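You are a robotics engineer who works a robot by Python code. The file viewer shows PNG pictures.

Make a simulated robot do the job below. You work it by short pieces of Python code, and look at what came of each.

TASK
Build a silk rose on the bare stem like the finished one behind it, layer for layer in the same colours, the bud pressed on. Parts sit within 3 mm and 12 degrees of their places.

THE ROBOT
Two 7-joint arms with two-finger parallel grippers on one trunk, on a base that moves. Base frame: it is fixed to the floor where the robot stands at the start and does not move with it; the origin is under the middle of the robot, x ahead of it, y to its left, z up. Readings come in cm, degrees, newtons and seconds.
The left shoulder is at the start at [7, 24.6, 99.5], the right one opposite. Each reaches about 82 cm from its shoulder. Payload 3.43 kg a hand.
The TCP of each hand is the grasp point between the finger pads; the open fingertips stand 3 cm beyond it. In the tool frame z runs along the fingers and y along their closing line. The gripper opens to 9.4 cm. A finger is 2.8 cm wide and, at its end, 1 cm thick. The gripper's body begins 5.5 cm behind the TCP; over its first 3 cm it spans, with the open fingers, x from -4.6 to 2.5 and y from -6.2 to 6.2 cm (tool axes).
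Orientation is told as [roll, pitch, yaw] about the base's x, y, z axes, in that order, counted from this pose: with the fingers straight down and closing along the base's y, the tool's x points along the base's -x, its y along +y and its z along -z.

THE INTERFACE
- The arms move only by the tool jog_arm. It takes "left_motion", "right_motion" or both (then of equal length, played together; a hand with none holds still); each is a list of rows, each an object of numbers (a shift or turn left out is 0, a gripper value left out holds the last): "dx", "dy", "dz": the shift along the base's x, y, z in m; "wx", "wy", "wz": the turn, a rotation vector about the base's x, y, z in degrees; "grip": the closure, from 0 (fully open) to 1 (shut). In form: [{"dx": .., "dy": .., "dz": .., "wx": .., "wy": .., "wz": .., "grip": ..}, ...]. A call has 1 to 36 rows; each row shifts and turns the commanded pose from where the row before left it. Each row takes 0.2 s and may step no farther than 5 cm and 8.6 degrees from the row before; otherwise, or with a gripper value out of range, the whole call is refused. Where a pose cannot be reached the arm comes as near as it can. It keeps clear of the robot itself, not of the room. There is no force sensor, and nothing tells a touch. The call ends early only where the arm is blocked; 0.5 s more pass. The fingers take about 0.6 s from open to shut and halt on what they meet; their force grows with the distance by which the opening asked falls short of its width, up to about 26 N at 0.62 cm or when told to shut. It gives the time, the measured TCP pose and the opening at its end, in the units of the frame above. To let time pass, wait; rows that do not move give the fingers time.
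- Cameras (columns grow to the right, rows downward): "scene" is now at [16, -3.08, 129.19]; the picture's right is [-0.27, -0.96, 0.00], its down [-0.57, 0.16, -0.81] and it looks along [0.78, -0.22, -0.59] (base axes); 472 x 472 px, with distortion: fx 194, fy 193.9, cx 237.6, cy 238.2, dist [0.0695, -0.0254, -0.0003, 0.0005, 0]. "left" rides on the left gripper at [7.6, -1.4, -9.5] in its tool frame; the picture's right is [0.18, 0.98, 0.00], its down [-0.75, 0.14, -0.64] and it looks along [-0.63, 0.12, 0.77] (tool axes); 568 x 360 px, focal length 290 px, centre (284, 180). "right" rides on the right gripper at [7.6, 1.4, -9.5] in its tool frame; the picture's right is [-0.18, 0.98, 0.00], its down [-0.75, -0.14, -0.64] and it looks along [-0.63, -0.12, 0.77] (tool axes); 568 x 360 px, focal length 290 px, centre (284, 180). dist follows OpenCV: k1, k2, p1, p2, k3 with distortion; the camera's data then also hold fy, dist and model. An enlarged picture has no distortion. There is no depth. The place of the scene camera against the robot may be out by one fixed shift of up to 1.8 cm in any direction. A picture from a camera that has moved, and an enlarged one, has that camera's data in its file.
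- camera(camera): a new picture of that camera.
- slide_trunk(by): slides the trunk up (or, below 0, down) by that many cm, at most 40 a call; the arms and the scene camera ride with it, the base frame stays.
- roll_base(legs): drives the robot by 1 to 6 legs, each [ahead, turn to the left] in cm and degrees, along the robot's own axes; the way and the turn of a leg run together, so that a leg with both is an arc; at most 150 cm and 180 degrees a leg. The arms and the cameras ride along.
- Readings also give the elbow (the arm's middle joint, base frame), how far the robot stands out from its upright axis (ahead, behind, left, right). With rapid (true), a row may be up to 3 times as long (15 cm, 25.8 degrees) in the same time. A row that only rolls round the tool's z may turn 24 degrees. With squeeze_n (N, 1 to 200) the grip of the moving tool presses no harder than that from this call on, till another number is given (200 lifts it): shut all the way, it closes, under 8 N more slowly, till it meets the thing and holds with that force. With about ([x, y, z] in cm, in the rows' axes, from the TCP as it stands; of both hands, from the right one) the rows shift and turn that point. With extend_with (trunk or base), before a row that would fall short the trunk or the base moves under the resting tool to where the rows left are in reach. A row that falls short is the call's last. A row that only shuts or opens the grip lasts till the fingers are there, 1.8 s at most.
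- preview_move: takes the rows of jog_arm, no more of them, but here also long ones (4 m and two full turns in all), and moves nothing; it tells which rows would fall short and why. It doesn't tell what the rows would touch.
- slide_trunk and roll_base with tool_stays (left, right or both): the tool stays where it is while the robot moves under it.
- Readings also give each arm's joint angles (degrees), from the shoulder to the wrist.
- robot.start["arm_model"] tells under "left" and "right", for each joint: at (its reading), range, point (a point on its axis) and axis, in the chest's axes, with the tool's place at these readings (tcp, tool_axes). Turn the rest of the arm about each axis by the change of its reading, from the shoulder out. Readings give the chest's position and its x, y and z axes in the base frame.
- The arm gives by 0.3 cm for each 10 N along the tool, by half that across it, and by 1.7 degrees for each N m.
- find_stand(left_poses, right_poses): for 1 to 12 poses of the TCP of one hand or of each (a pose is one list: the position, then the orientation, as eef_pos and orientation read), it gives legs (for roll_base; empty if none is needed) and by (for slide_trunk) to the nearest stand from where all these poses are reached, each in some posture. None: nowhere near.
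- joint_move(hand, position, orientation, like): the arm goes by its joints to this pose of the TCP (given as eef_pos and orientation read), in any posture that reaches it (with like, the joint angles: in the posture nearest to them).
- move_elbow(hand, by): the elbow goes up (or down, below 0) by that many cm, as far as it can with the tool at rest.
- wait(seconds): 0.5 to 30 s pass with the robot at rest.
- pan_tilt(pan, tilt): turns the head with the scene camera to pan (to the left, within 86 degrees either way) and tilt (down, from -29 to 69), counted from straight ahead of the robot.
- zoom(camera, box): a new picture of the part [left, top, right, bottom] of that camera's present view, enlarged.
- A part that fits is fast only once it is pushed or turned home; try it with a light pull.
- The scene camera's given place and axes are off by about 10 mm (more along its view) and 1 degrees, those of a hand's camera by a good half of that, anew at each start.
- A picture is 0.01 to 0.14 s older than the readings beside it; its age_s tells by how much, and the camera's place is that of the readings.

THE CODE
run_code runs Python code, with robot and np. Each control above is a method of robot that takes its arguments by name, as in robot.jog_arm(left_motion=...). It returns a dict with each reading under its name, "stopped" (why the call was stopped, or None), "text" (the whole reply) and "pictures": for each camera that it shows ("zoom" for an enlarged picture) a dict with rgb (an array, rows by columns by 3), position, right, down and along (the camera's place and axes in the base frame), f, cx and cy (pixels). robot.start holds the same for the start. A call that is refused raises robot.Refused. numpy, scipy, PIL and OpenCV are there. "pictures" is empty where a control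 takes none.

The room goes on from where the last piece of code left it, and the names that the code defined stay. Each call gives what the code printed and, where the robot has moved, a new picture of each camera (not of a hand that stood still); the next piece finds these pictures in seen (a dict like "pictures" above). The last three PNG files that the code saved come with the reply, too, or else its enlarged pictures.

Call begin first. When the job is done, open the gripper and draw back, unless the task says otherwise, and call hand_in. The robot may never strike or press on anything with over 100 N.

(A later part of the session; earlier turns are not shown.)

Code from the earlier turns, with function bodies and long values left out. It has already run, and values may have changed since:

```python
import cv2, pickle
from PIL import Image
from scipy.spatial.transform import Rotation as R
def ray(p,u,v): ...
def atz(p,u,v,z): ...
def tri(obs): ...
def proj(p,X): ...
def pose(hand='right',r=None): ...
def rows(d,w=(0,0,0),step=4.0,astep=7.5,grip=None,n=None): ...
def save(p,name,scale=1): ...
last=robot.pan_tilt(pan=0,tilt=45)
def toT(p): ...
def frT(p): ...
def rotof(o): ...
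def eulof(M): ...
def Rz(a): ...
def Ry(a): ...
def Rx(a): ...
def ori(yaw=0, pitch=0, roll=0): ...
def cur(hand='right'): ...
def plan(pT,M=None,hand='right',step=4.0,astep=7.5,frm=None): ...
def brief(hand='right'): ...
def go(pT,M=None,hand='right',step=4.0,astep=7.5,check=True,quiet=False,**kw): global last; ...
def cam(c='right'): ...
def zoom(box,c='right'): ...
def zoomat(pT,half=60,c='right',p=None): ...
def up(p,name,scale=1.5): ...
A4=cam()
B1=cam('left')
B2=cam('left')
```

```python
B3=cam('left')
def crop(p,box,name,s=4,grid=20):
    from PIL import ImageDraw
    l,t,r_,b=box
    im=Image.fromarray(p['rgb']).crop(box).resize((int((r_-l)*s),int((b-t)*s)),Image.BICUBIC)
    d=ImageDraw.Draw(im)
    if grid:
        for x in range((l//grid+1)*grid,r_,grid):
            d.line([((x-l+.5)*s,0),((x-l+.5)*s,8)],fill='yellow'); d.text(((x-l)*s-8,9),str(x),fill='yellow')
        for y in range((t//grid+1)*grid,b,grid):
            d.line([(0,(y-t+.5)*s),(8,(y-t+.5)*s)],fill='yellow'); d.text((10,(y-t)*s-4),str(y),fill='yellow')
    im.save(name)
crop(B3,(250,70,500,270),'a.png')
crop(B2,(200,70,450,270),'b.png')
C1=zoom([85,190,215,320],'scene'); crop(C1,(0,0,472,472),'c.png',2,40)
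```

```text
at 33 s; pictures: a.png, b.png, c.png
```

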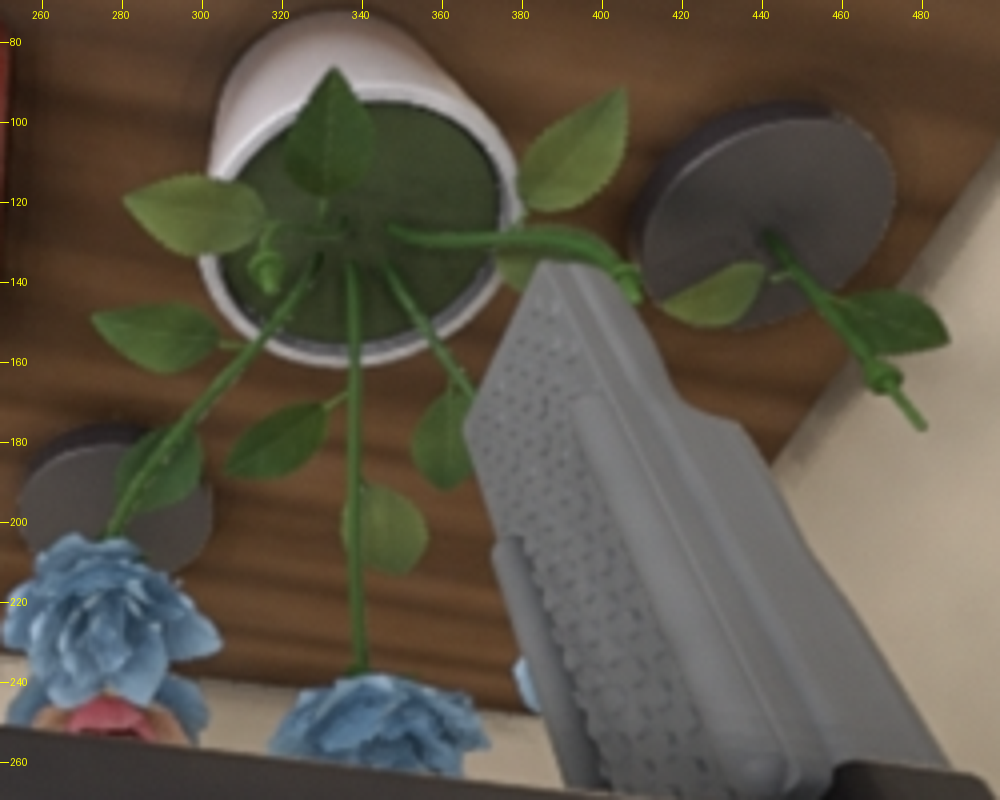

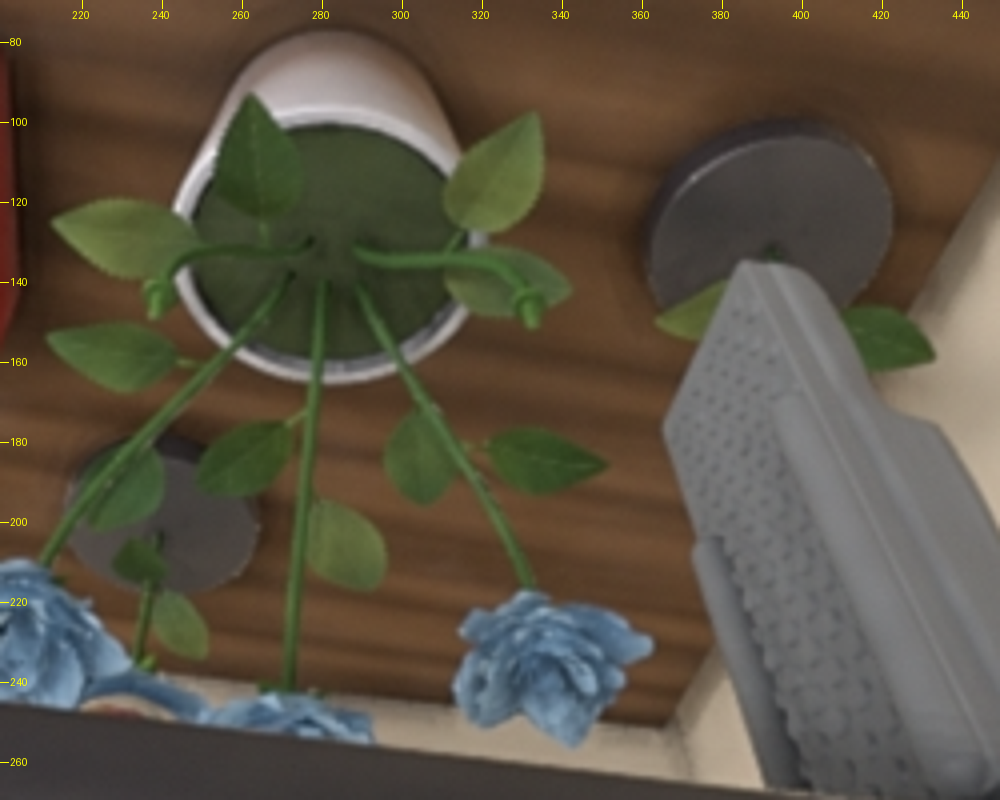

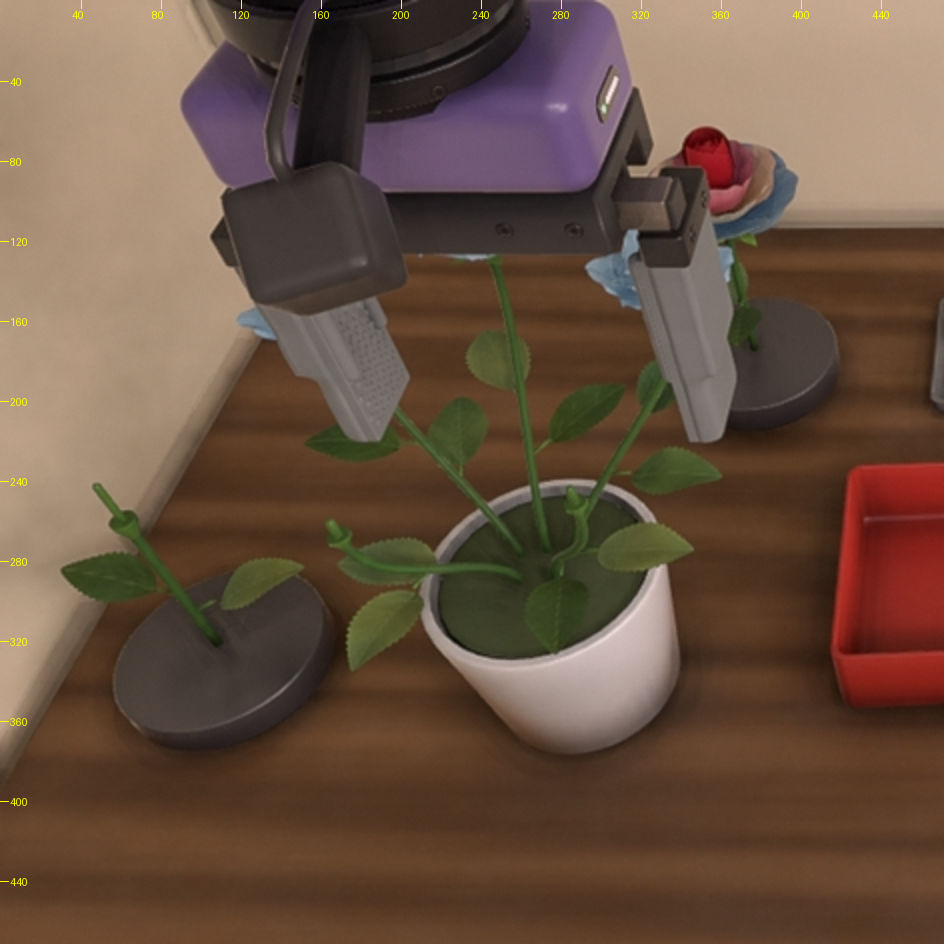

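```python
def T(obs,nm=''):
    X,e=tri(obs); print(nm,toT(X),e); return toT(X)
b=T([(B3,442,128),(B2,393,132),(B1,354,128)],'stem base')
print('base top ctr at z',toT(atz(B3,442.5,125,b[2])))
o,d=ray(B3,481,176.5); o=toT(o); d=toT(d); t=((b[:2]-o[:2])@d[:2])/(d[:2]@d[:2]); print('tip',o+t*d)
o,d=ray(B3,471,164); o=toT(o); d=toT(d); t=((b[:2]-o[:2])@d[:2])/(d[:2]@d[:2]); print('collar',o+t*d)
T([(B3,408,144),(B2,333,150)],'shoot L')
T([(B3,317,142),(B2,238,148)],'shoot R')
T([(B2,337,236),(B1,280,232)],'flower L')
T([(B3,276,228),(B2,203,232)],'flower R')
T([(B3,339,237),(B2,272,241)],'flower M bottom')
T([(B3,406,92),(B2,333,98),(B1,275,91)],'leaf')
T([(B2,352,186),(B1,302,182)],'leaf')
T([(B3,487,155),(B2,433,158)],'stem leaf L')
T([(B3,414,146),(B2,363,150),(B1,322,146)],'stem leaf R')
T([(B3,333,86),(B2,262,93),(B1,204,86)],'leaf front')
T([(B3,340,123),(B2,282,130)],'pot centre')
```

```text
stem base [83.07 45.95 80.96] [0.09 0.12 0.04]
base top ctr at z [82.6  45.81 80.96]
tip [83.17 45.89 94.09]
collar [83.15 45.9  91.27]
shoot L [77.99 31.24 97.85] [0.07 0.07]
shoot R [78.55 20.92 99.56] [0.09 0.09]
flower L [ 88.07  34.37 101.45] [0.05 0.05]
flower R [ 87.61  18.32 103.75] [0.09 0.09]
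flower M bottom [ 89.62  26.4  102.24] [0.07 0.07]
leaf [74.33 31.04 92.36] [0.14 0.2  0.1 ]
leaf [85.82 36.95 93.94] [0.07 0.07]
stem leaf L [82.97 50.45 87.76] [0.18 0.18]
stem leaf R [85.37 40.56 84.64] [0.09 0.13 0.05]
leaf front [75.64 22.74 91.49] [0.09 0.2  0.11]
pot centre [81.65 26.07 88.72] [0.07 0.07]
at 33 s; pictures: none, as the robot has not moved
```

```python
sc=cam('scene')
for z in (20,30,40): print(z,toT(atz(sc,213,404,z)),toT(atz(sc,258,404,z)),toT(atz(sc,188,437,z)))
print('shelf',toT(atz(sc,152,374,15)),toT(atz(sc,145,379,0)),toT(atz(sc,349,378,0)))
go([70,6,116],ori(),hand='left',step=3)
print(last['stands out'])
last=robot.roll_base(legs=[[0,-58],[12,0],[0,38]])
print(last['text']); print(toT(list(last['robot x, y, heading'][:2])+[0]))
brief('left');brief('right')
```

```text
20 [55.31 11.65 20.  ] [ 55.19 -10.11  20.  ] [44.52 21.73 20.  ]
30 [54.35 10.7  30.  ] [54.25 -9.32 30.  ] [44.42 19.98 30.  ]
40 [53.4   9.76 40.  ] [53.3  -8.52 40.  ] [44.32 18.24 40.  ]
shelf [68.57 46.6  15.  ] [69.11 55.38  0.  ] [ 69.17 -67.39   0.  ]
left T [ 70.06   5.99 115.94] rpy [ 0.   0.2 -0.2] gap 9.39 q [145.1  24.   58.5 103.2 -13.5 -95.1  88.7] elb [ 52.09  33.88 138.98] t 34.4 stop None
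[54.0, 27.2, 41.3, 52.3]
time: 40.1
left_eef_pos: [57.51, -53.33, 115.96]
left_orientation: [0.0, 0.2, -49.2]
left_finger_gap: 9.39
left_joint angles: [145.2, 24.1, 58.3, 103.4, -13.5, -94.9, 88.4]
left_elbow: [66.37, -21.21, 139.0]
right_eef_pos: [40.39, -76.4, 109.69]
right_orientation: [0.0, 0.0, -48.7]
right_finger_gap: 9.42
right_joint angles: [131.3, 48.0, 58.4, 104.0, -32.1, -102.9, 79.1]
right_elbow: [7.29, -72.61, 130.46]
trunk travel left (down, up): [-75.3, 8.7]
robot x, y, heading: [24.64, -25.16, -49.1]
stands out: [54.0, 27.2, 41.3, 52.3]
chest position: [24.97, -25.43, 117.31]
chest axes: [[0.6548, -0.7558, -0.0001], [0.7558, 0.6548, 0.0007], [-0.0004, -0.0005, 1.0]]
head pan, tilt: [0.0, 45.0]
[ 33.7  -10.24   0.  ]
left T [ 76.05 -19.16 115.96] rpy [  0.    0.2 -20.5] gap 9.39 q [145.2  24.1  58.3 103.4 -13.5 -94.9  88.4] elb [ 68.4   13.27 139.  ] t 40.1 stop None
right T [ 72.12 -47.62 109.69] rpy [  0.   0. -20.] gap 9.42 q [ 131.3   48.    58.4  104.   -32.1 -102.9   79.1] elb [ 41.26 -60.19 130.46] t 40.1 stop None
at 40 s; pictures: scene, right, left
```

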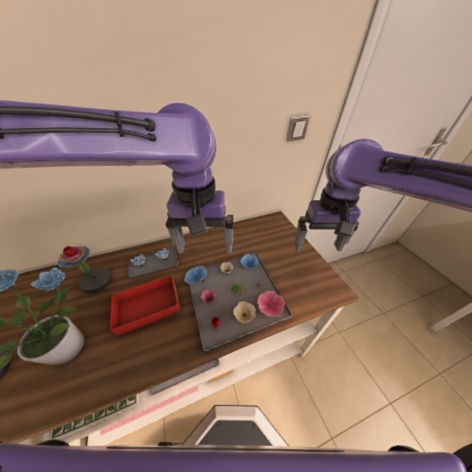

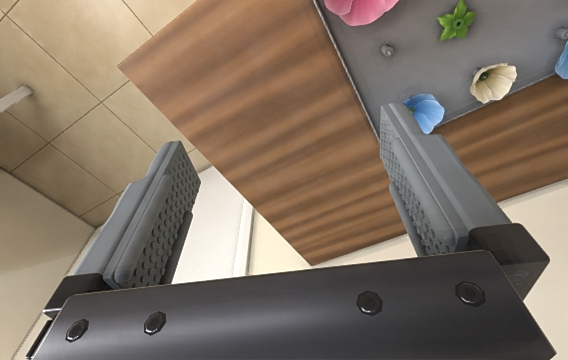

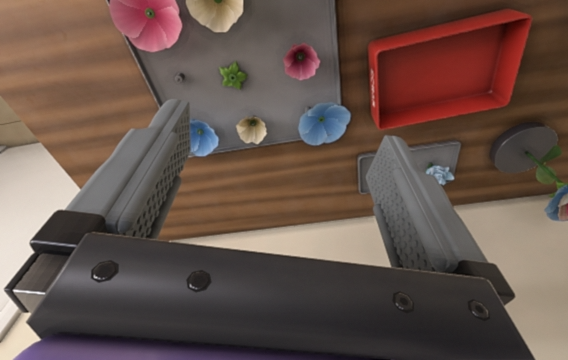

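```python
H='left'
def camL(): return cam('left')
def zat(pT,half=30,p=None,c='left'): return zoomat(pT,half,c,p)
FE=dict(calyx=[83.2,-29.3,80.5],Lblue=[92.8,-16.2,80.3],Mcream=[72.6,-28.2,81],peg=[82,-37.8,81.3],Spink=[82,-18.4,81])
VIEWS=[]
def view(names,half=30):
    p=camL(); d={'full':p}
    for n in names:
        u,v=proj(p,frT(FE[n]))
        if 20<u<548 and 15<v<250: d[n]=zat(FE[n],half,p)
    VIEWS.append(d); return d
def sheet(ims,name,cols=2):
    ims=[i['rgb'] if isinstance(i,dict) else i for i in ims]
    h=max(i.shape[0] for i in ims);w=max(i.shape[1] for i in ims)
    n=len(ims);rw=(n+cols-1)//cols
    S=np.zeros((rw*h,cols*w,3),np.uint8)
    for k,i in enumerate(ims): S[(k//cols)*h:(k//cols)*h+i.shape[0],(k%cols)*w:(k%cols)*w+i.shape[1]]=i
    Image.fromarray(S).save(name)
go([80,-26,96],ori(yaw=-20),hand='left')
d=view(['calyx','Lblue','peg','Spink'])
sheet([d[k] for k in d if k!='full'],'a.png'); print(d.keys())
go([81,-28,90],ori(yaw=-20),hand='left')
d=view(['calyx'],45)
save(d['calyx'],'b.png',1.5)
```

```text
left T [ 79.9  -26.15  96.07] rpy [  0.1   0.1 -20. ] gap 9.39 q [120.3   9.1  51.3  92.4 -36.9 -70.7  83.5] elb [ 74.49   3.44 129.91] t 42.0 stop None
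dict_keys(['full', 'calyx', 'Lblue', 'peg', 'Spink'])
left T [ 80.91 -27.78  89.91] rpy [  0.1   0.  -20. ] gap 9.39 q [111.1   3.9  49.2  84.2 -41.8 -66.3  81.7] elb [ 74.98   0.36 126.04] t 43.1 stop None
at 43 s; pictures: scene, left, a.png, b.png
```

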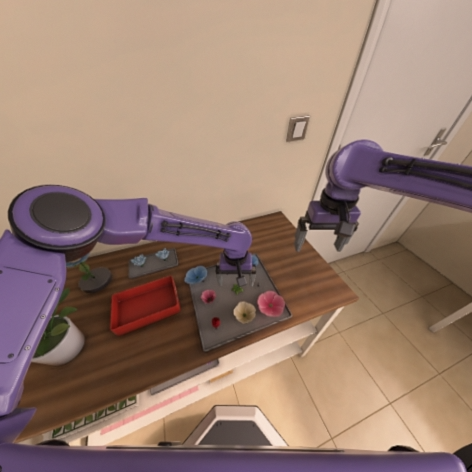

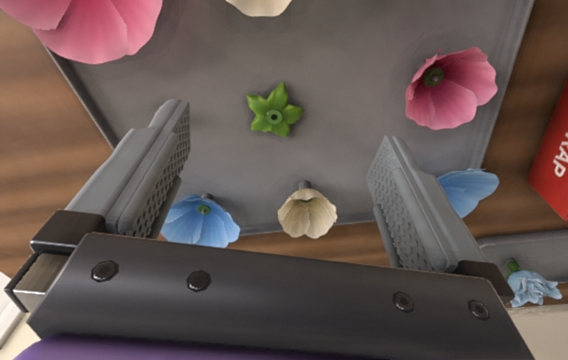

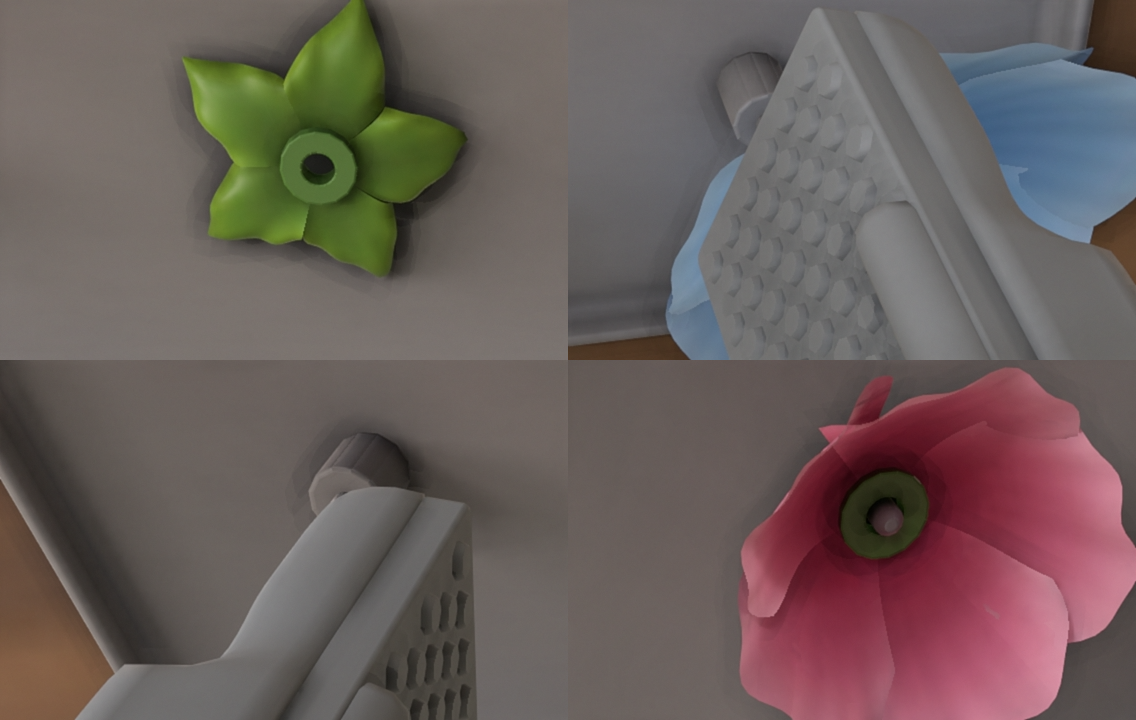

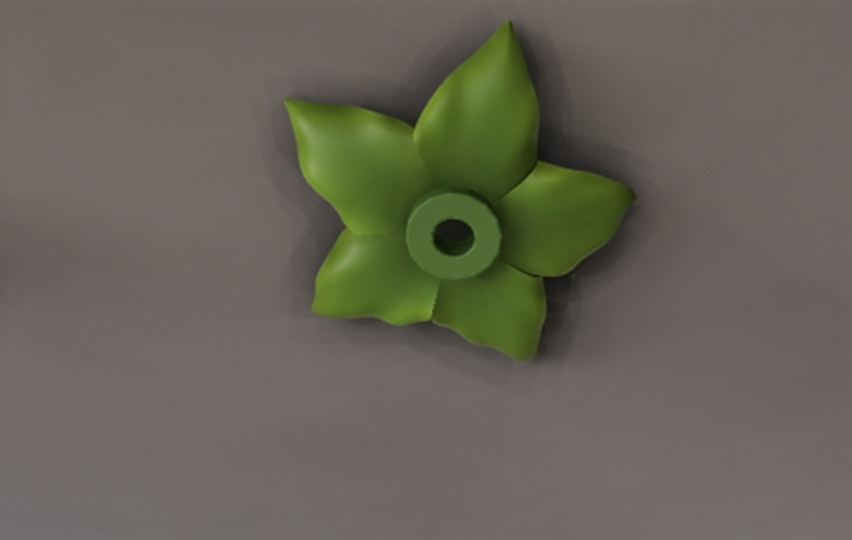

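```python
def aim(X,M,dist,off=(0,0)):
    # TCP (table frame) such that X lies `dist` from the left camera along tool direction through pixel (284,130)+off
    camt=np.array([7.6,-1.4,-9.5]); rt=np.array([0.18,0.98,0]);dn=np.array([-0.75,0.14,-0.64]);al=np.array([-0.63,0.12,0.77])
    d=al+rt*(off[0])/290+dn*(-50+off[1])/290; d/=np.linalg.norm(d)
    return np.array(X)-toT(M@(camt+d*dist))
FE['calyx']=[83.2,-29.3,80]
for yaw,pitch,dist,off in [(-70,0,23,(0,-20)),(-70,15,23,(0,20)),(-20,20,23,(0,0)),(15,0,23,(0,0)),(-20,-15,26,(0,0)),(-20,0,30,(40,-60))]:
    M=ori(yaw=yaw,pitch=pitch); p=aim(FE['calyx'],M,dist,off); print(p)
    p[2]=max(p[2],91)
    try: go(p,M,hand='left')
    except RuntimeError as e:
        if 'reach' in str(e): continue
        raise
    d=view(['calyx','Lblue','peg','Spink','Mcream'],40); print(list(d.keys()))
sheet([v['calyx'] for v in VIEWS],'a.png',2)
```

```text
[ 81.88 -27.21  91.12]
left T [ 81.87 -27.33  91.01] rpy [ -0.1   0.  -70. ] gap 9.39 q [105.9  10.1  58.   84.1 -48.1 -75.5  36.2] elb [ 76.44   2.76 123.78] t 45.1 stop None
['full', 'calyx', 'Lblue', 'peg', 'Mcream']
[ 79.75 -22.77  87.96]
left T [ 79.9  -22.75  90.92] rpy [ -0.1 -15.1 -70. ] gap 9.39 q [111.   26.5  54.4 108.6 -72.1 -54.5  42.8] elb [ 77.34  11.2  125.26] t 46.3 stop None
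['full', 'calyx', 'Lblue', 'peg', 'Mcream']
[ 76.31 -27.61  88.5 ]
left T [ 76.25 -27.59  91.13] rpy [  0.2 -20.1 -20.2] gap 9.39 q [119.2   3.3  50.3 106.6 -76.2 -58.8 116.8] elb [ 73.81   0.7  129.75] t 48.3 stop None
['full', 'calyx', 'Lblue', 'peg', 'Spink']
[ 79.81 -31.    90.4 ]
left T [ 79.94 -30.96  90.91] rpy [-0.3  0.1 15. ] gap 9.39 q [109.4   0.5  53.2  79.5 -40.9 -70.8 119.5] elb [ 74.48  -1.42 125.23] t 49.9 stop None
['full', 'calyx', 'Lblue', 'peg', 'Spink']
[ 81.29 -29.72  93.9 ]
left T [ 81.2  -29.68  93.86] rpy [  0.2  15.1 -20. ] gap 9.39 q [100.9   3.2  64.   65.6 -26.6 -97.   83.4] elb [ 75.94  -0.64 121.45] t 51.7 stop None
['full', 'calyx', 'Lblue', 'peg', 'Spink']
[ 80.54 -32.81  98.6 ]
left T [ 80.59 -32.89  98.75] rpy [  0.1  -0.2 -19.7] gap 9.39 q [110.1   2.1  64.6  74.5 -37.8 -87.2  90.1] elb [ 74.59  -1.13 126.45] t 52.9 stop None
['full', 'calyx', 'Lblue', 'peg', 'Spink']
at 53 s; pictures: scene, left, a.png
```

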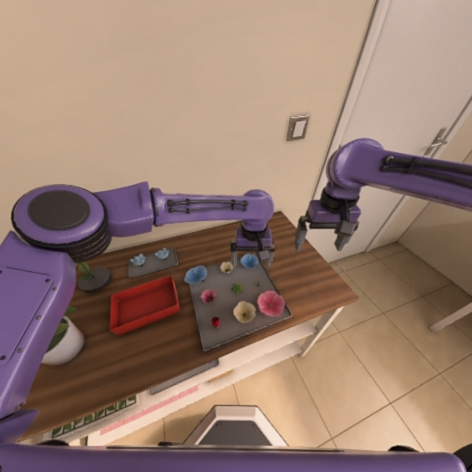

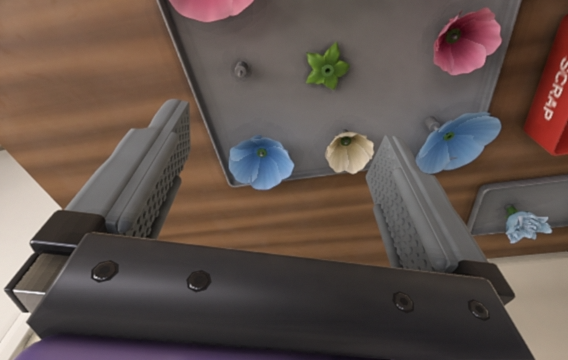

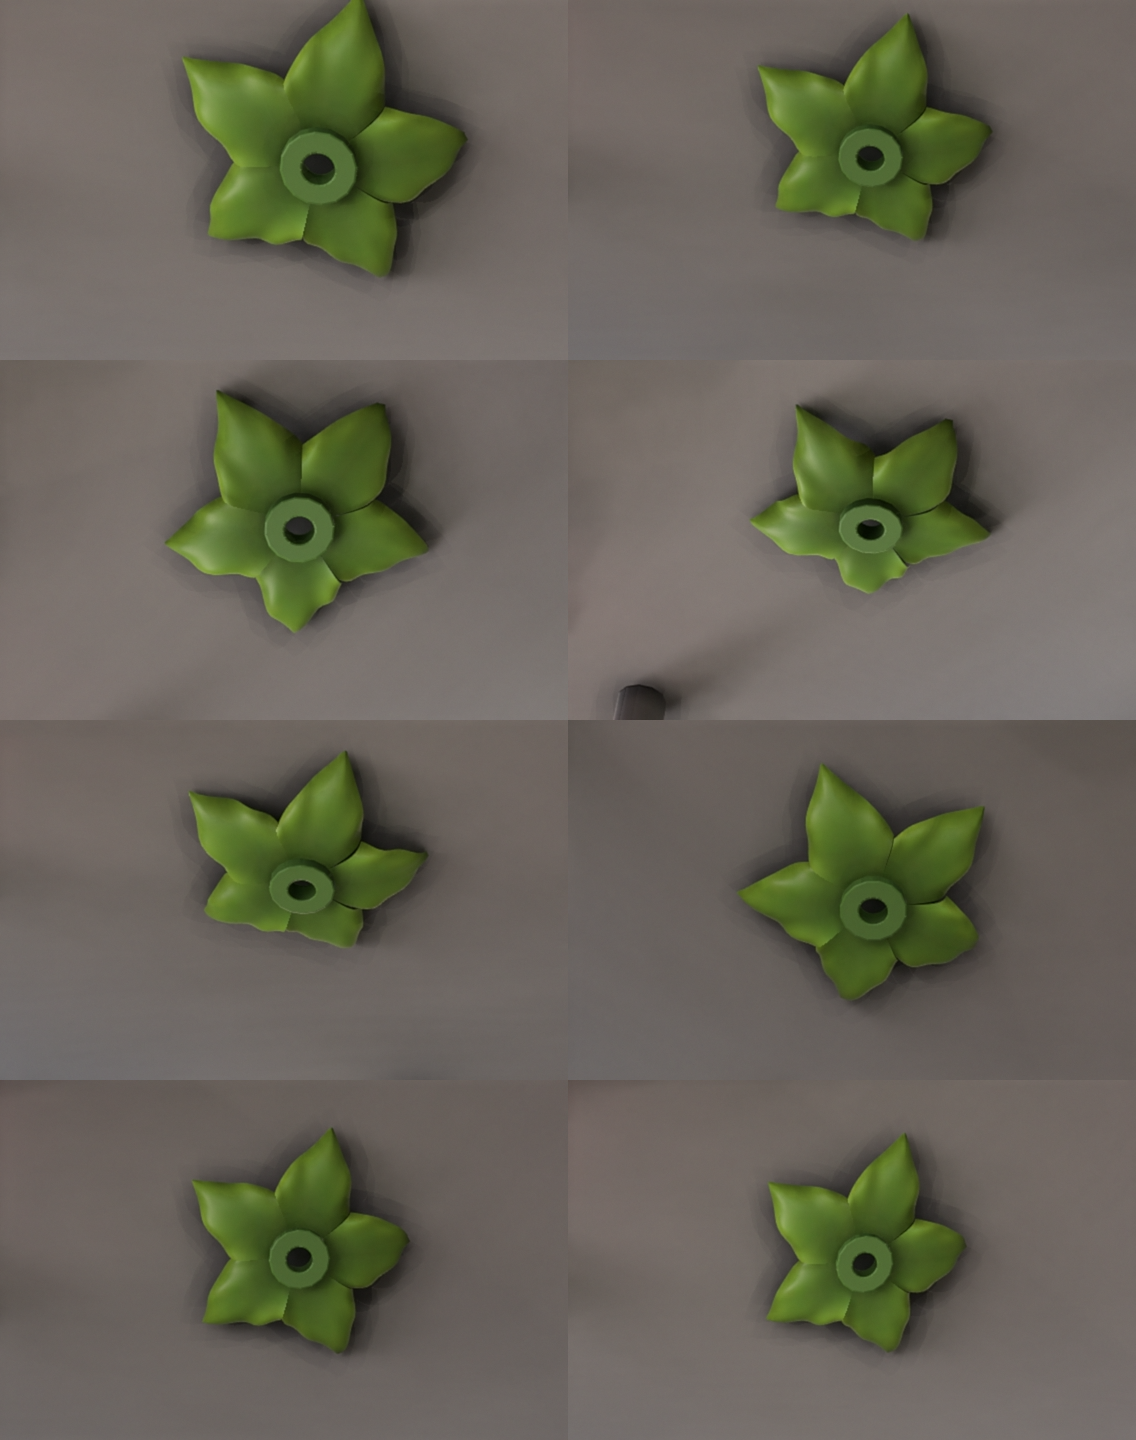

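```python
from scipy.optimize import least_squares
from scipy.ndimage import map_coordinates, gaussian_filter
def edge_ellipse(p,c,r0,r1,chan=None,sign=1,n=72,it=3):
    im=p['rgb'].astype(float)
    g=im[...,1] if chan is None else chan(im)
    g=gaussian_filter(g,0.8)
    c=np.array(c,float)
    for _ in range(it):
        P_=[]
        for a in np.linspace(0,2*np.pi,n,endpoint=False):
            rr=np.arange(r0,r1,0.25)
            v=map_coordinates(g,[c[1]+rr*np.sin(a),c[0]+rr*np.cos(a)],order=1)
            k=np.argmax(sign*np.gradient(v)); P_.append(c+rr[k]*np.array([np.cos(a),np.sin(a)]))
        P_=np.array(P_,np.float32); keep=np.ones(len(P_),bool)
        for _2 in range(4):
            (cx,cy),(w,h),ang=cv2.fitEllipse(P_[keep])
            t=np.radians(ang);Q=(P_-[cx,cy])@np.array([[np.cos(t),-np.sin(t)],[np.sin(t),np.cos(t)]])
            e=np.abs(np.hypot(Q[:,0]/(w/2),Q[:,1]/(h/2))-1)*(w+h)/4
            keep=e<=max(0.5,np.percentile(e,75))
        c=np.array([cx,cy])
    return c,(w,h),ang,P_
init=[(318,167),(302,157),(298,169),(302,169),(301,169),(305,190),(299,179),(296,184)]
OBS=[]
for v,c in zip(VIEWS,init):
    p=v['calyx'];cc,wh,ang,_=edge_ellipse(p,c,6,24); OBS.append(('calyx',p,cc)); print(cc,np.array(wh),ang,p['f'],p['cx'],p['cy'])
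print(T([(p,*c) for n,p,c in OBS]))
for nm,fn in (('Lblue','a.png'),('peg','b.png'),('Spink','c.png')):
    idx=[i for i,v in enumerate(VIEWS) if nm in v]; print(nm,idx)
    sheet([VIEWS[i][nm] for i in idx],fn,2)
```

```text
[317.4  168.64] [30.97 34.35] 108.85345458984375 1736.7 466.4 649.8
[301.67 157.87] [24.88 28.08] 98.00529479980469 1157.8 340.8 409.2
[298.62 170.08] [28.21 30.32] 83.95657348632812 1302.5 275.9 495.0
[302.05 169.28] [20.3  27.07] 91.42897033691406 1301.7 277.9 444.4
[301.22 169.87] [19.68 27.8 ] 92.2469482421875 1302.5 270.5 511.2
[304.63 190.71] [25.49 29.22] 91.5690689086914 1302.5 286.2 431.6
[298.58 179.22] [25.4  26.17] 68.26763916015625 1302.5 280.9 396.0
[296.08 184.29] [23.04 25.49] 50.45740509033203 1302.5 99.5 676.3
 [ 83.32 -28.97  79.83] [0.13 0.15 0.11 0.1  0.12 0.14 0.05 0.1 ]
[ 83.32 -28.97  79.83]
Lblue [0, 2, 3, 4, 5, 6, 7]
peg [0, 2, 3, 4, 5, 6, 7]
Spink [0, 4, 5, 6, 7]
at 53 s; pictures: a.png, b.png, c.png
```

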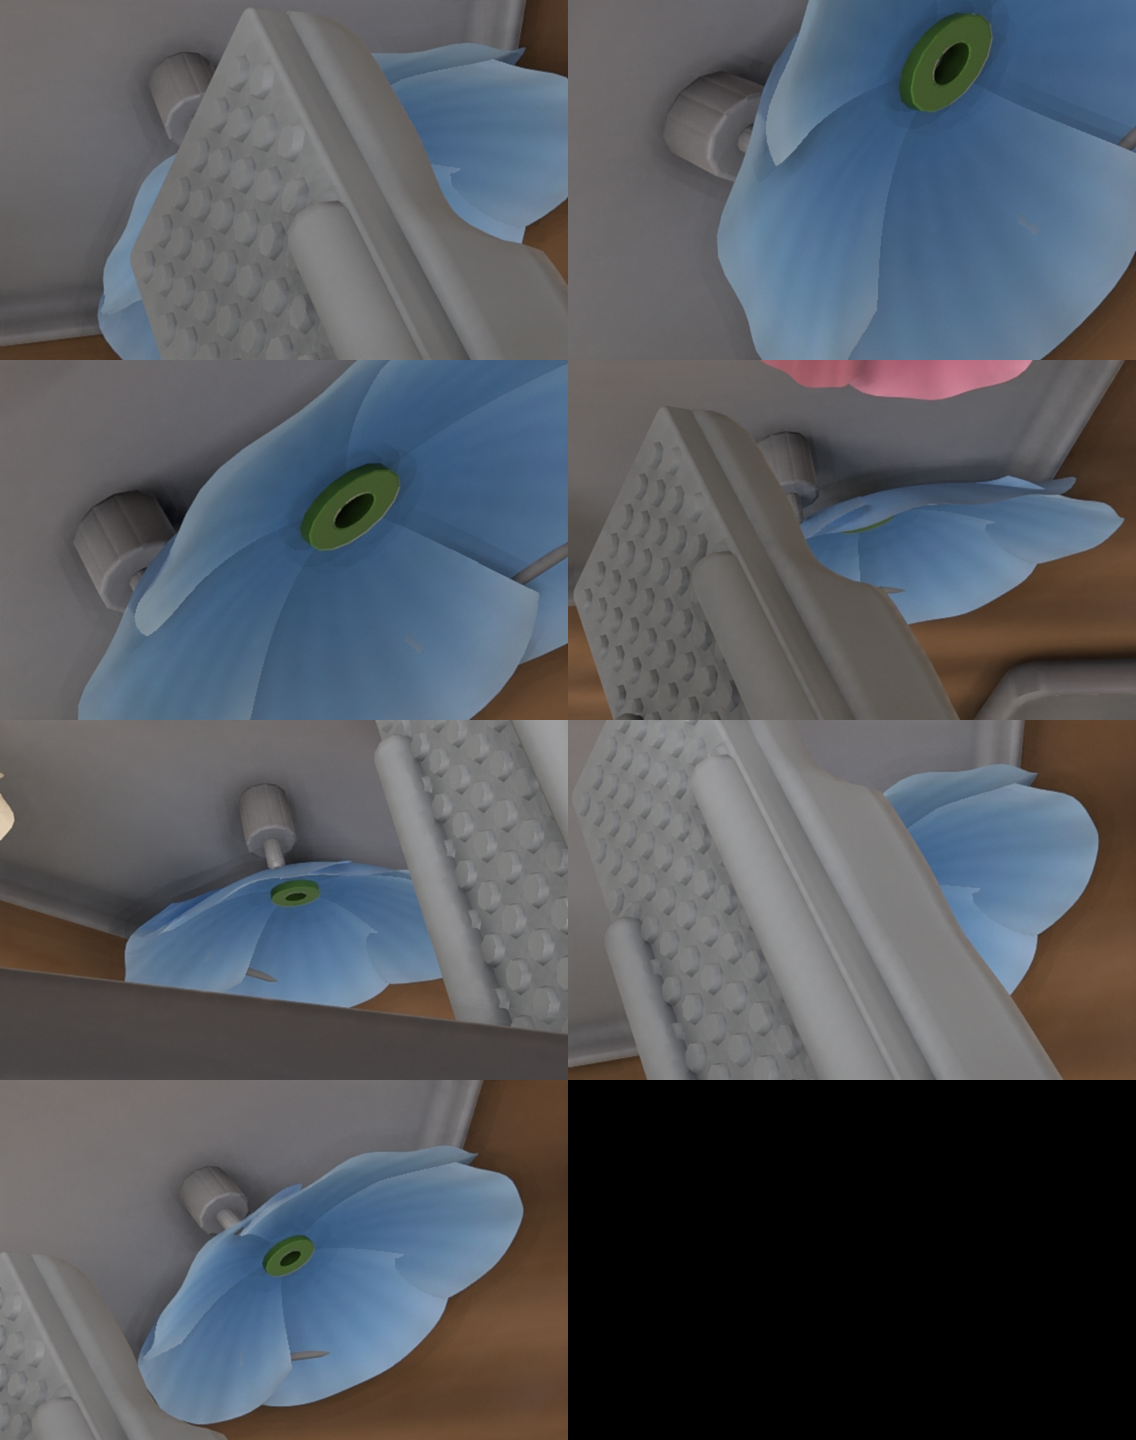

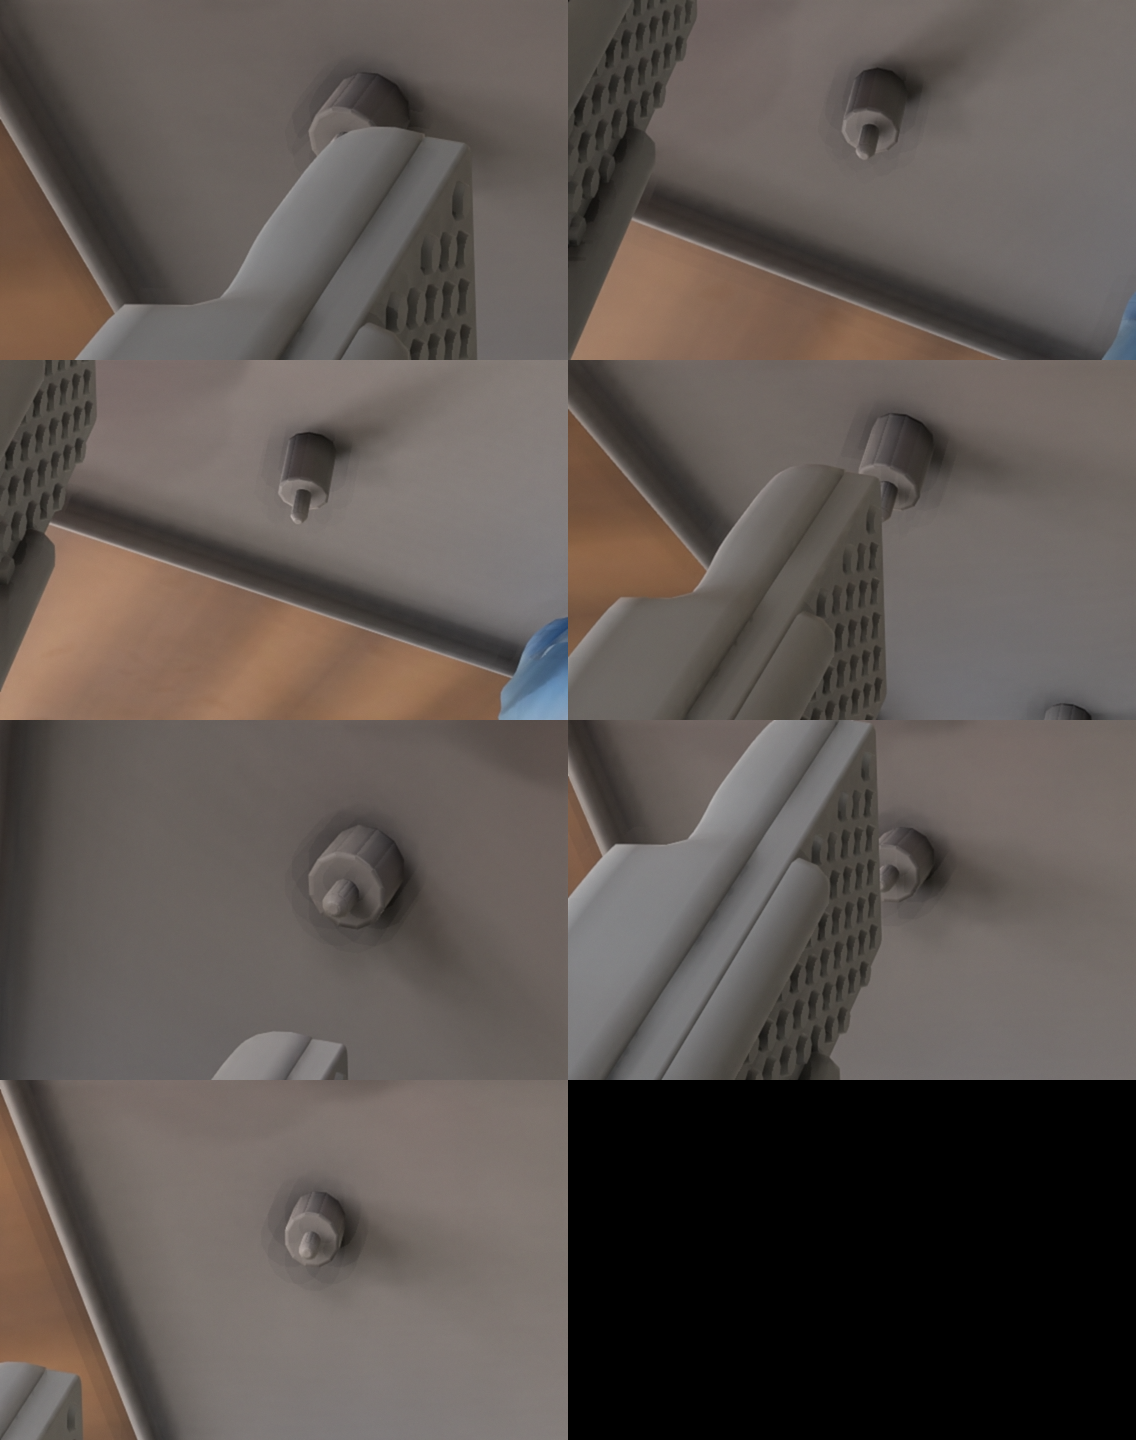

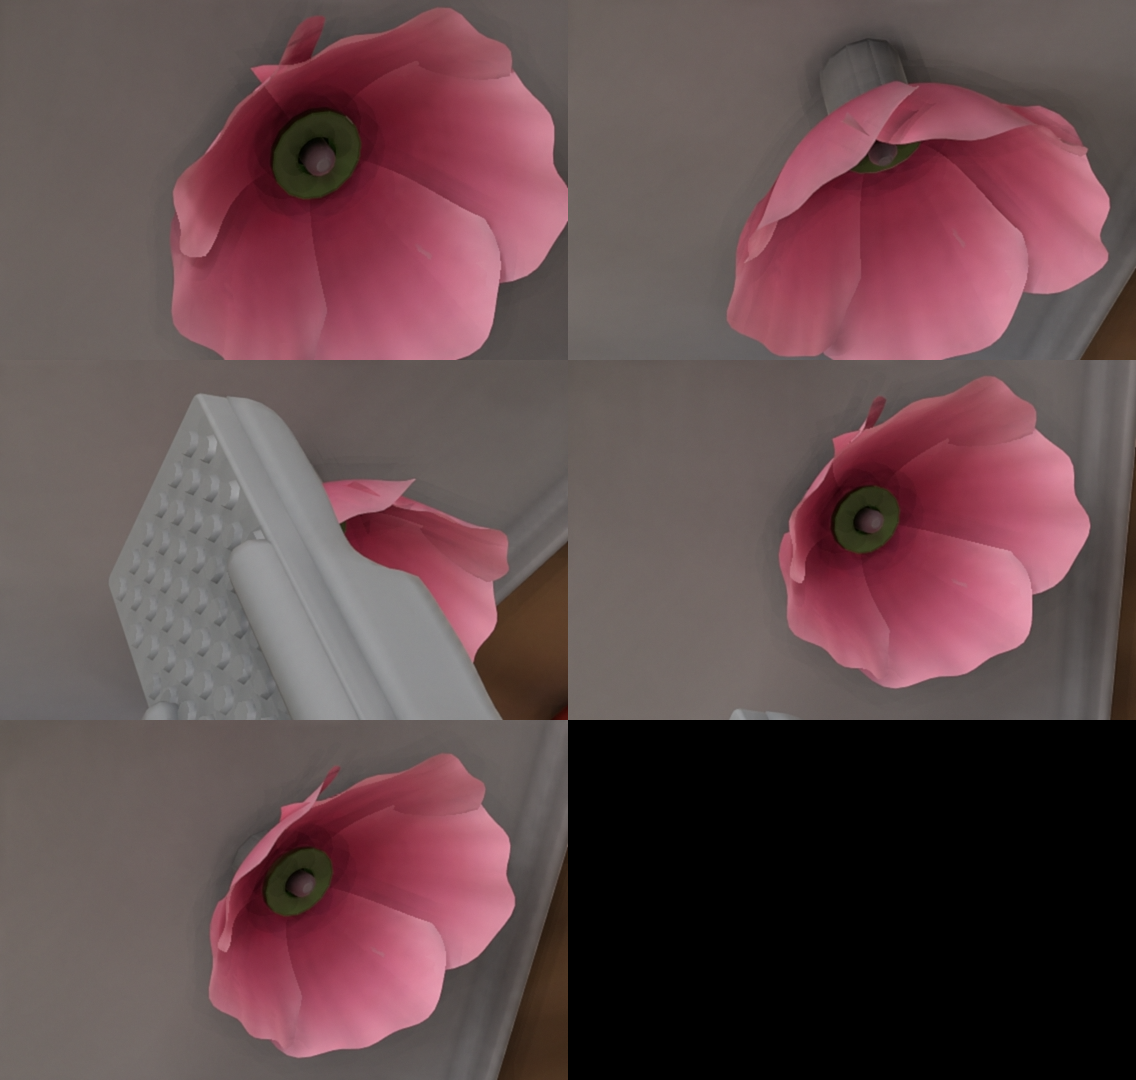

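```python
OB=[]  # (name, view id, picture, uv)
for i,(n,p,c) in enumerate(OBS): OB.append(('calyx',i,p,c))
for i,c in {2:(383,64),3:(353,151),5:(295.5,176.5),7:(290,178)}.items(): OB.append(('Lblue',i,VIEWS[i]['Lblue'],np.array(c,float)))
for i,c in {2:(297,150),3:(298,156),5:(337,183),7:(308.5,169)}.items(): OB.append(('peg',i,VIEWS[i]['peg'],np.array(c,float)))
for i,c in {0:(320,160),4:(314,154),6:(303,161),7:(302,165)}.items(): OB.append(('Spink',i,VIEWS[i]['Spink'],np.array(c,float)))
tips={'tA':{0:(184,58),1:(190,66),4:(190,73),6:(192,101),7:(200,103),5:(254,45),2:(166,184),3:(182,161)},
      'tB':{1:(339,14),4:(346,31),6:(332,48),7:(338,53),5:(416,87),2:(219,30),3:(229,44)},
      'tC':{0:(467,138),1:(424,130),4:(428,135),6:(410,160),7:(398,164),2:(384,43),3:(383,60)},
      'tD':{0:(388,276),2:(429,188),3:(422,175),6:(342,273),7:(326,272)},
      'tE':{2:(296,273),5:(170,172),6:(205,242),7:(199,239)}}
for n,dd in tips.items():
    for i,c in dd.items(): OB.append((n,i,VIEWS[i]['calyx'],np.array(c,float)))
def camRt(p): 
    C=np.array([p['right'],p['down'],p['along']],float).T
    U,_,Vt=np.linalg.svd(C); return U@Vt,np.array(p['position'],float)
def corr(p,x):
    C,o=camRt(p); C2=C@R.from_rotvec(x[:3],degrees=True).as_matrix(); o2=o+C@x[3:6]
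    q=dict(p); q.update(right=C2[:,0],down=C2[:,1],along=C2[:,2],position=o2); return q
def bundle(OB,sig_p=0.05,sig_r=0.1,fix=None,verbose=True):
    names=sorted({o[0] for o in OB}); vs=sorted({o[1] for o in OB},key=str)
    X0=np.array([tri([(p,*c) for n,i,p,c in OB if n==nm])[0] for nm in names])
    def unpack(x): return (x[:6] if fix is None else fix),x[6:6+6*len(vs)].reshape(-1,6),x[6+6*len(vs):].reshape(-1,3)
    def f(x):
        m,V,X=unpack(x); r=[]
        for n,i,p,c in OB:
            q=corr(p,m+V[vs.index(i)]); r+=list((proj(q,X[names.index(n)])-c)/1.2)
        r+=list(x[:3]/0.6)+list(x[3:6]/0.5)+list((V[:,:3]/sig_r).ravel())+list((V[:,3:]/sig_p).ravel())
        return np.array(r)
    s=least_squares(f,np.r_[np.zeros(6+6*len(vs)),X0.ravel()],loss='soft_l1',f_scale=2)
    m,V,X=unpack(s.x)
    if verbose:
        cov=np.linalg.inv(s.jac.T@s.jac); sd=np.sqrt(np.diag(cov))
        print('mount',m,'sd',sd[:6]); print('view rms',V.std(0),'px rms',np.sqrt(np.mean(s.fun[:2*len(OB)]**2))*1.2)
        for k,n in enumerate(names): print(n,toT(X[k]),sd[6+6*len(vs)+3*k:][:3])
    return m,{n:toT(X[k]) for k,n in enumerate(names)},dict(zip(vs,V))
ML,PT,VV=bundle(OB)
for k in VV: print(k,VV[k])
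```

```text
mount [ 0.34 -0.53 -0.25  0.08  0.04 -0.24] sd [0.16 0.3  0.38 0.13 0.13 0.2 ]
view rms [0.06 0.04 0.03 0.02 0.05 0.02] px rms 0.5146666111910496
Lblue [ 93.02 -15.8   79.49] [0.14 0.13 0.16]
Spink [ 81.62 -18.    80.67] [0.1  0.1  0.15]
calyx [ 83.21 -29.12  79.57] [0.06 0.06 0.15]
peg [ 81.81 -37.54  80.65] [0.09 0.09 0.16]
tA [ 81.45 -30.98  78.67] [0.06 0.06 0.15]
tB [ 80.93 -28.    78.63] [0.07 0.06 0.15]
tC [ 83.48 -26.76  78.64] [0.06 0.06 0.15]
tD [ 85.61 -28.51  78.84] [0.06 0.06 0.16]
tE [ 84.47 -31.35  78.63] [0.07 0.06 0.16]
0 [ 0.02 -0.04 -0.05 -0.02 -0.01 -0.01]
1 [-0.1   0.03  0.02  0.02  0.06  0.01]
2 [-0.    0.   -0.05 -0.01  0.01 -0.03]
3 [ 0.04 -0.05 -0.   -0.03 -0.02  0.  ]
4 [-0.05  0.04  0.01  0.03  0.02  0.02]
5 [ 0.1  -0.06  0.   -0.03 -0.11 -0.01]
6 [-0.04  0.02  0.01  0.02  0.01  0.05]
7 [ 0.02  0.03  0.05  0.02  0.01 -0.03]
at 53 s; pictures: none, as the robot has not moved
```

```python
def cL(p): return corr(p,ML)
go([78,-15,110],ori(yaw=-10),hand='left',step=3.5)
go([88,2,114],ori(yaw=35),hand='left',step=3.5); print(last['stands out'])
FE['fin']=[105.7,21.2,93.5]
F1=camL(); F1z=zat(FE['fin'],40,F1)
go([100,8,113],ori(yaw=65,pitch=0),hand='left',step=3); print(last['stands out'])
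F2=camL(); F2z=zat(FE['fin'],45,F2); F2w=zat([105.7,21.2,87],75,F2)
sheet([F1z,F2z,F2w],'a.png')
```

```text
left T [ 77.88 -15.05 110.02] rpy [ -0.2   0.2 -10.3] gap 9.39 q [134.   36.4  62.5 112.  -28.5 -95.2 102.8] elb [ 72.35  17.85 133.61] t 55.0 stop None
left T [ 87.95   2.12 113.83] rpy [-0.1 -0.1 35.2] gap 9.39 q [ 151.2   56.9   42.1  105.8  -25.1 -109.3  126.3] elb [ 67.36  28.14 131.39] t 57.1 stop None
[54.0, 27.2, 55.7, 52.3]
left T [100.32   8.02 113.09] rpy [ 0.1  0.  64.9] gap 9.39 q [ 139.2   47.9   38.5   75.1  -23.5 -107.6  131.9] elb [ 70.71  23.99 131.34] t 58.7 stop None
[61.9, 27.2, 52.5, 52.2]
at 59 s; pictures: scene, left, a.png
```

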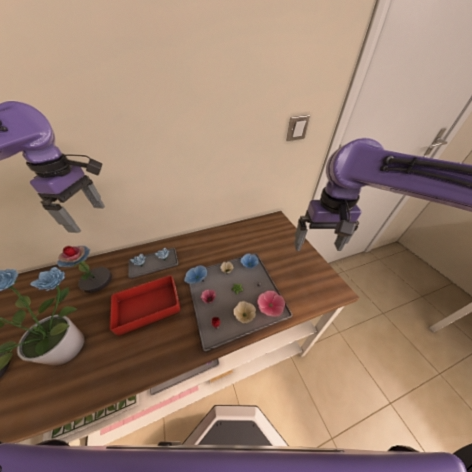

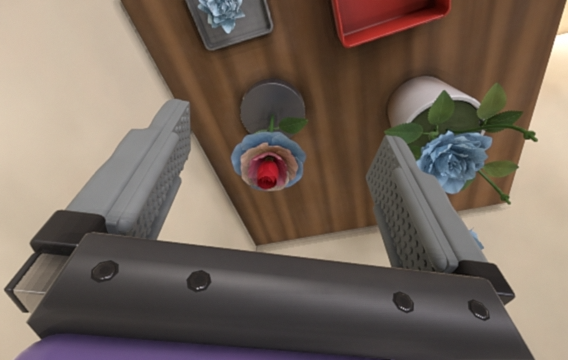

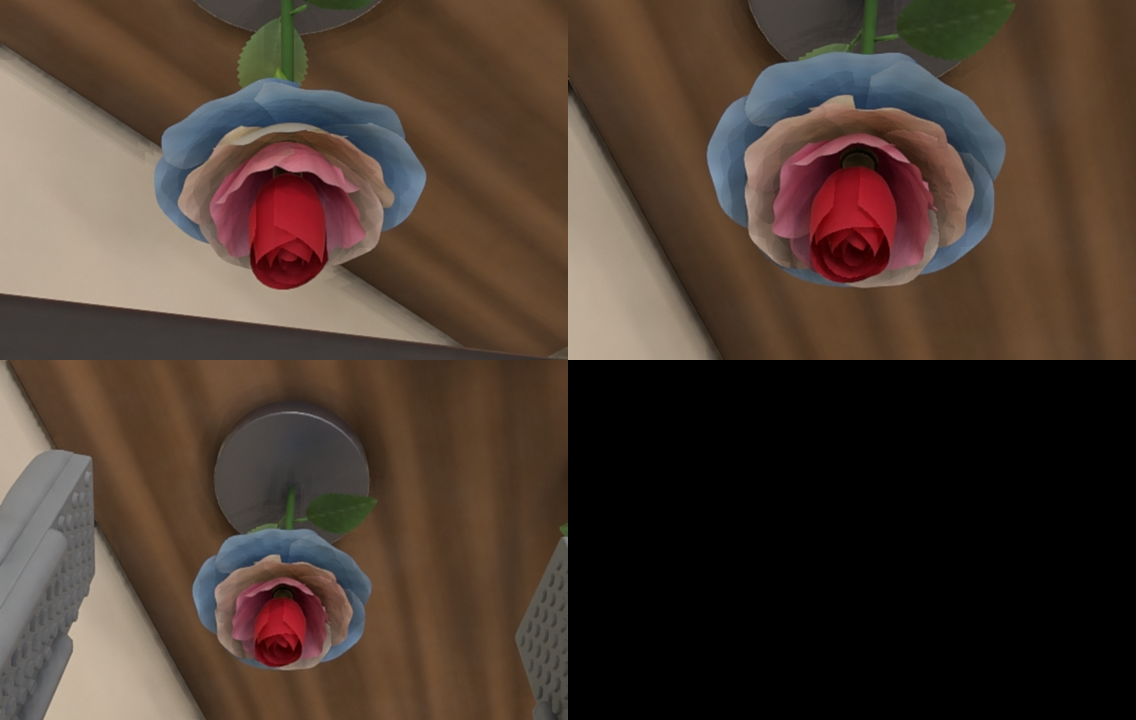

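```python
go([102.5,17,108],ori(yaw=65,pitch=-10),hand='left',step=2.5)
F3=camL(); F3z=zat(FE['fin'],62,F3)
save(F3z,'a.png',2)
save(F2z,'b.png',2)
T([(cL(F1z),287,259),(cL(F2z),852-568,244)],'bud top')
T([(cL(F2w),291,490-360),(cL(B2),240,203),(A4,302,104)],'root')
```

```text
left T [102.29  16.98 108.03] rpy [-0.1  9.9 65.1] gap 9.39 q [ 132.4   57.4   38.6   64.8  -20.8 -107.3  116.2] elb [ 70.78  27.36 126.88] t 60.3 stop None
bud top [105.71  20.89  96.8 ] [0.03 0.03]
root [105.77  20.92  80.51] [0.04 0.29 0.25]
at 60 s; pictures: scene, left, a.png, b.png
```

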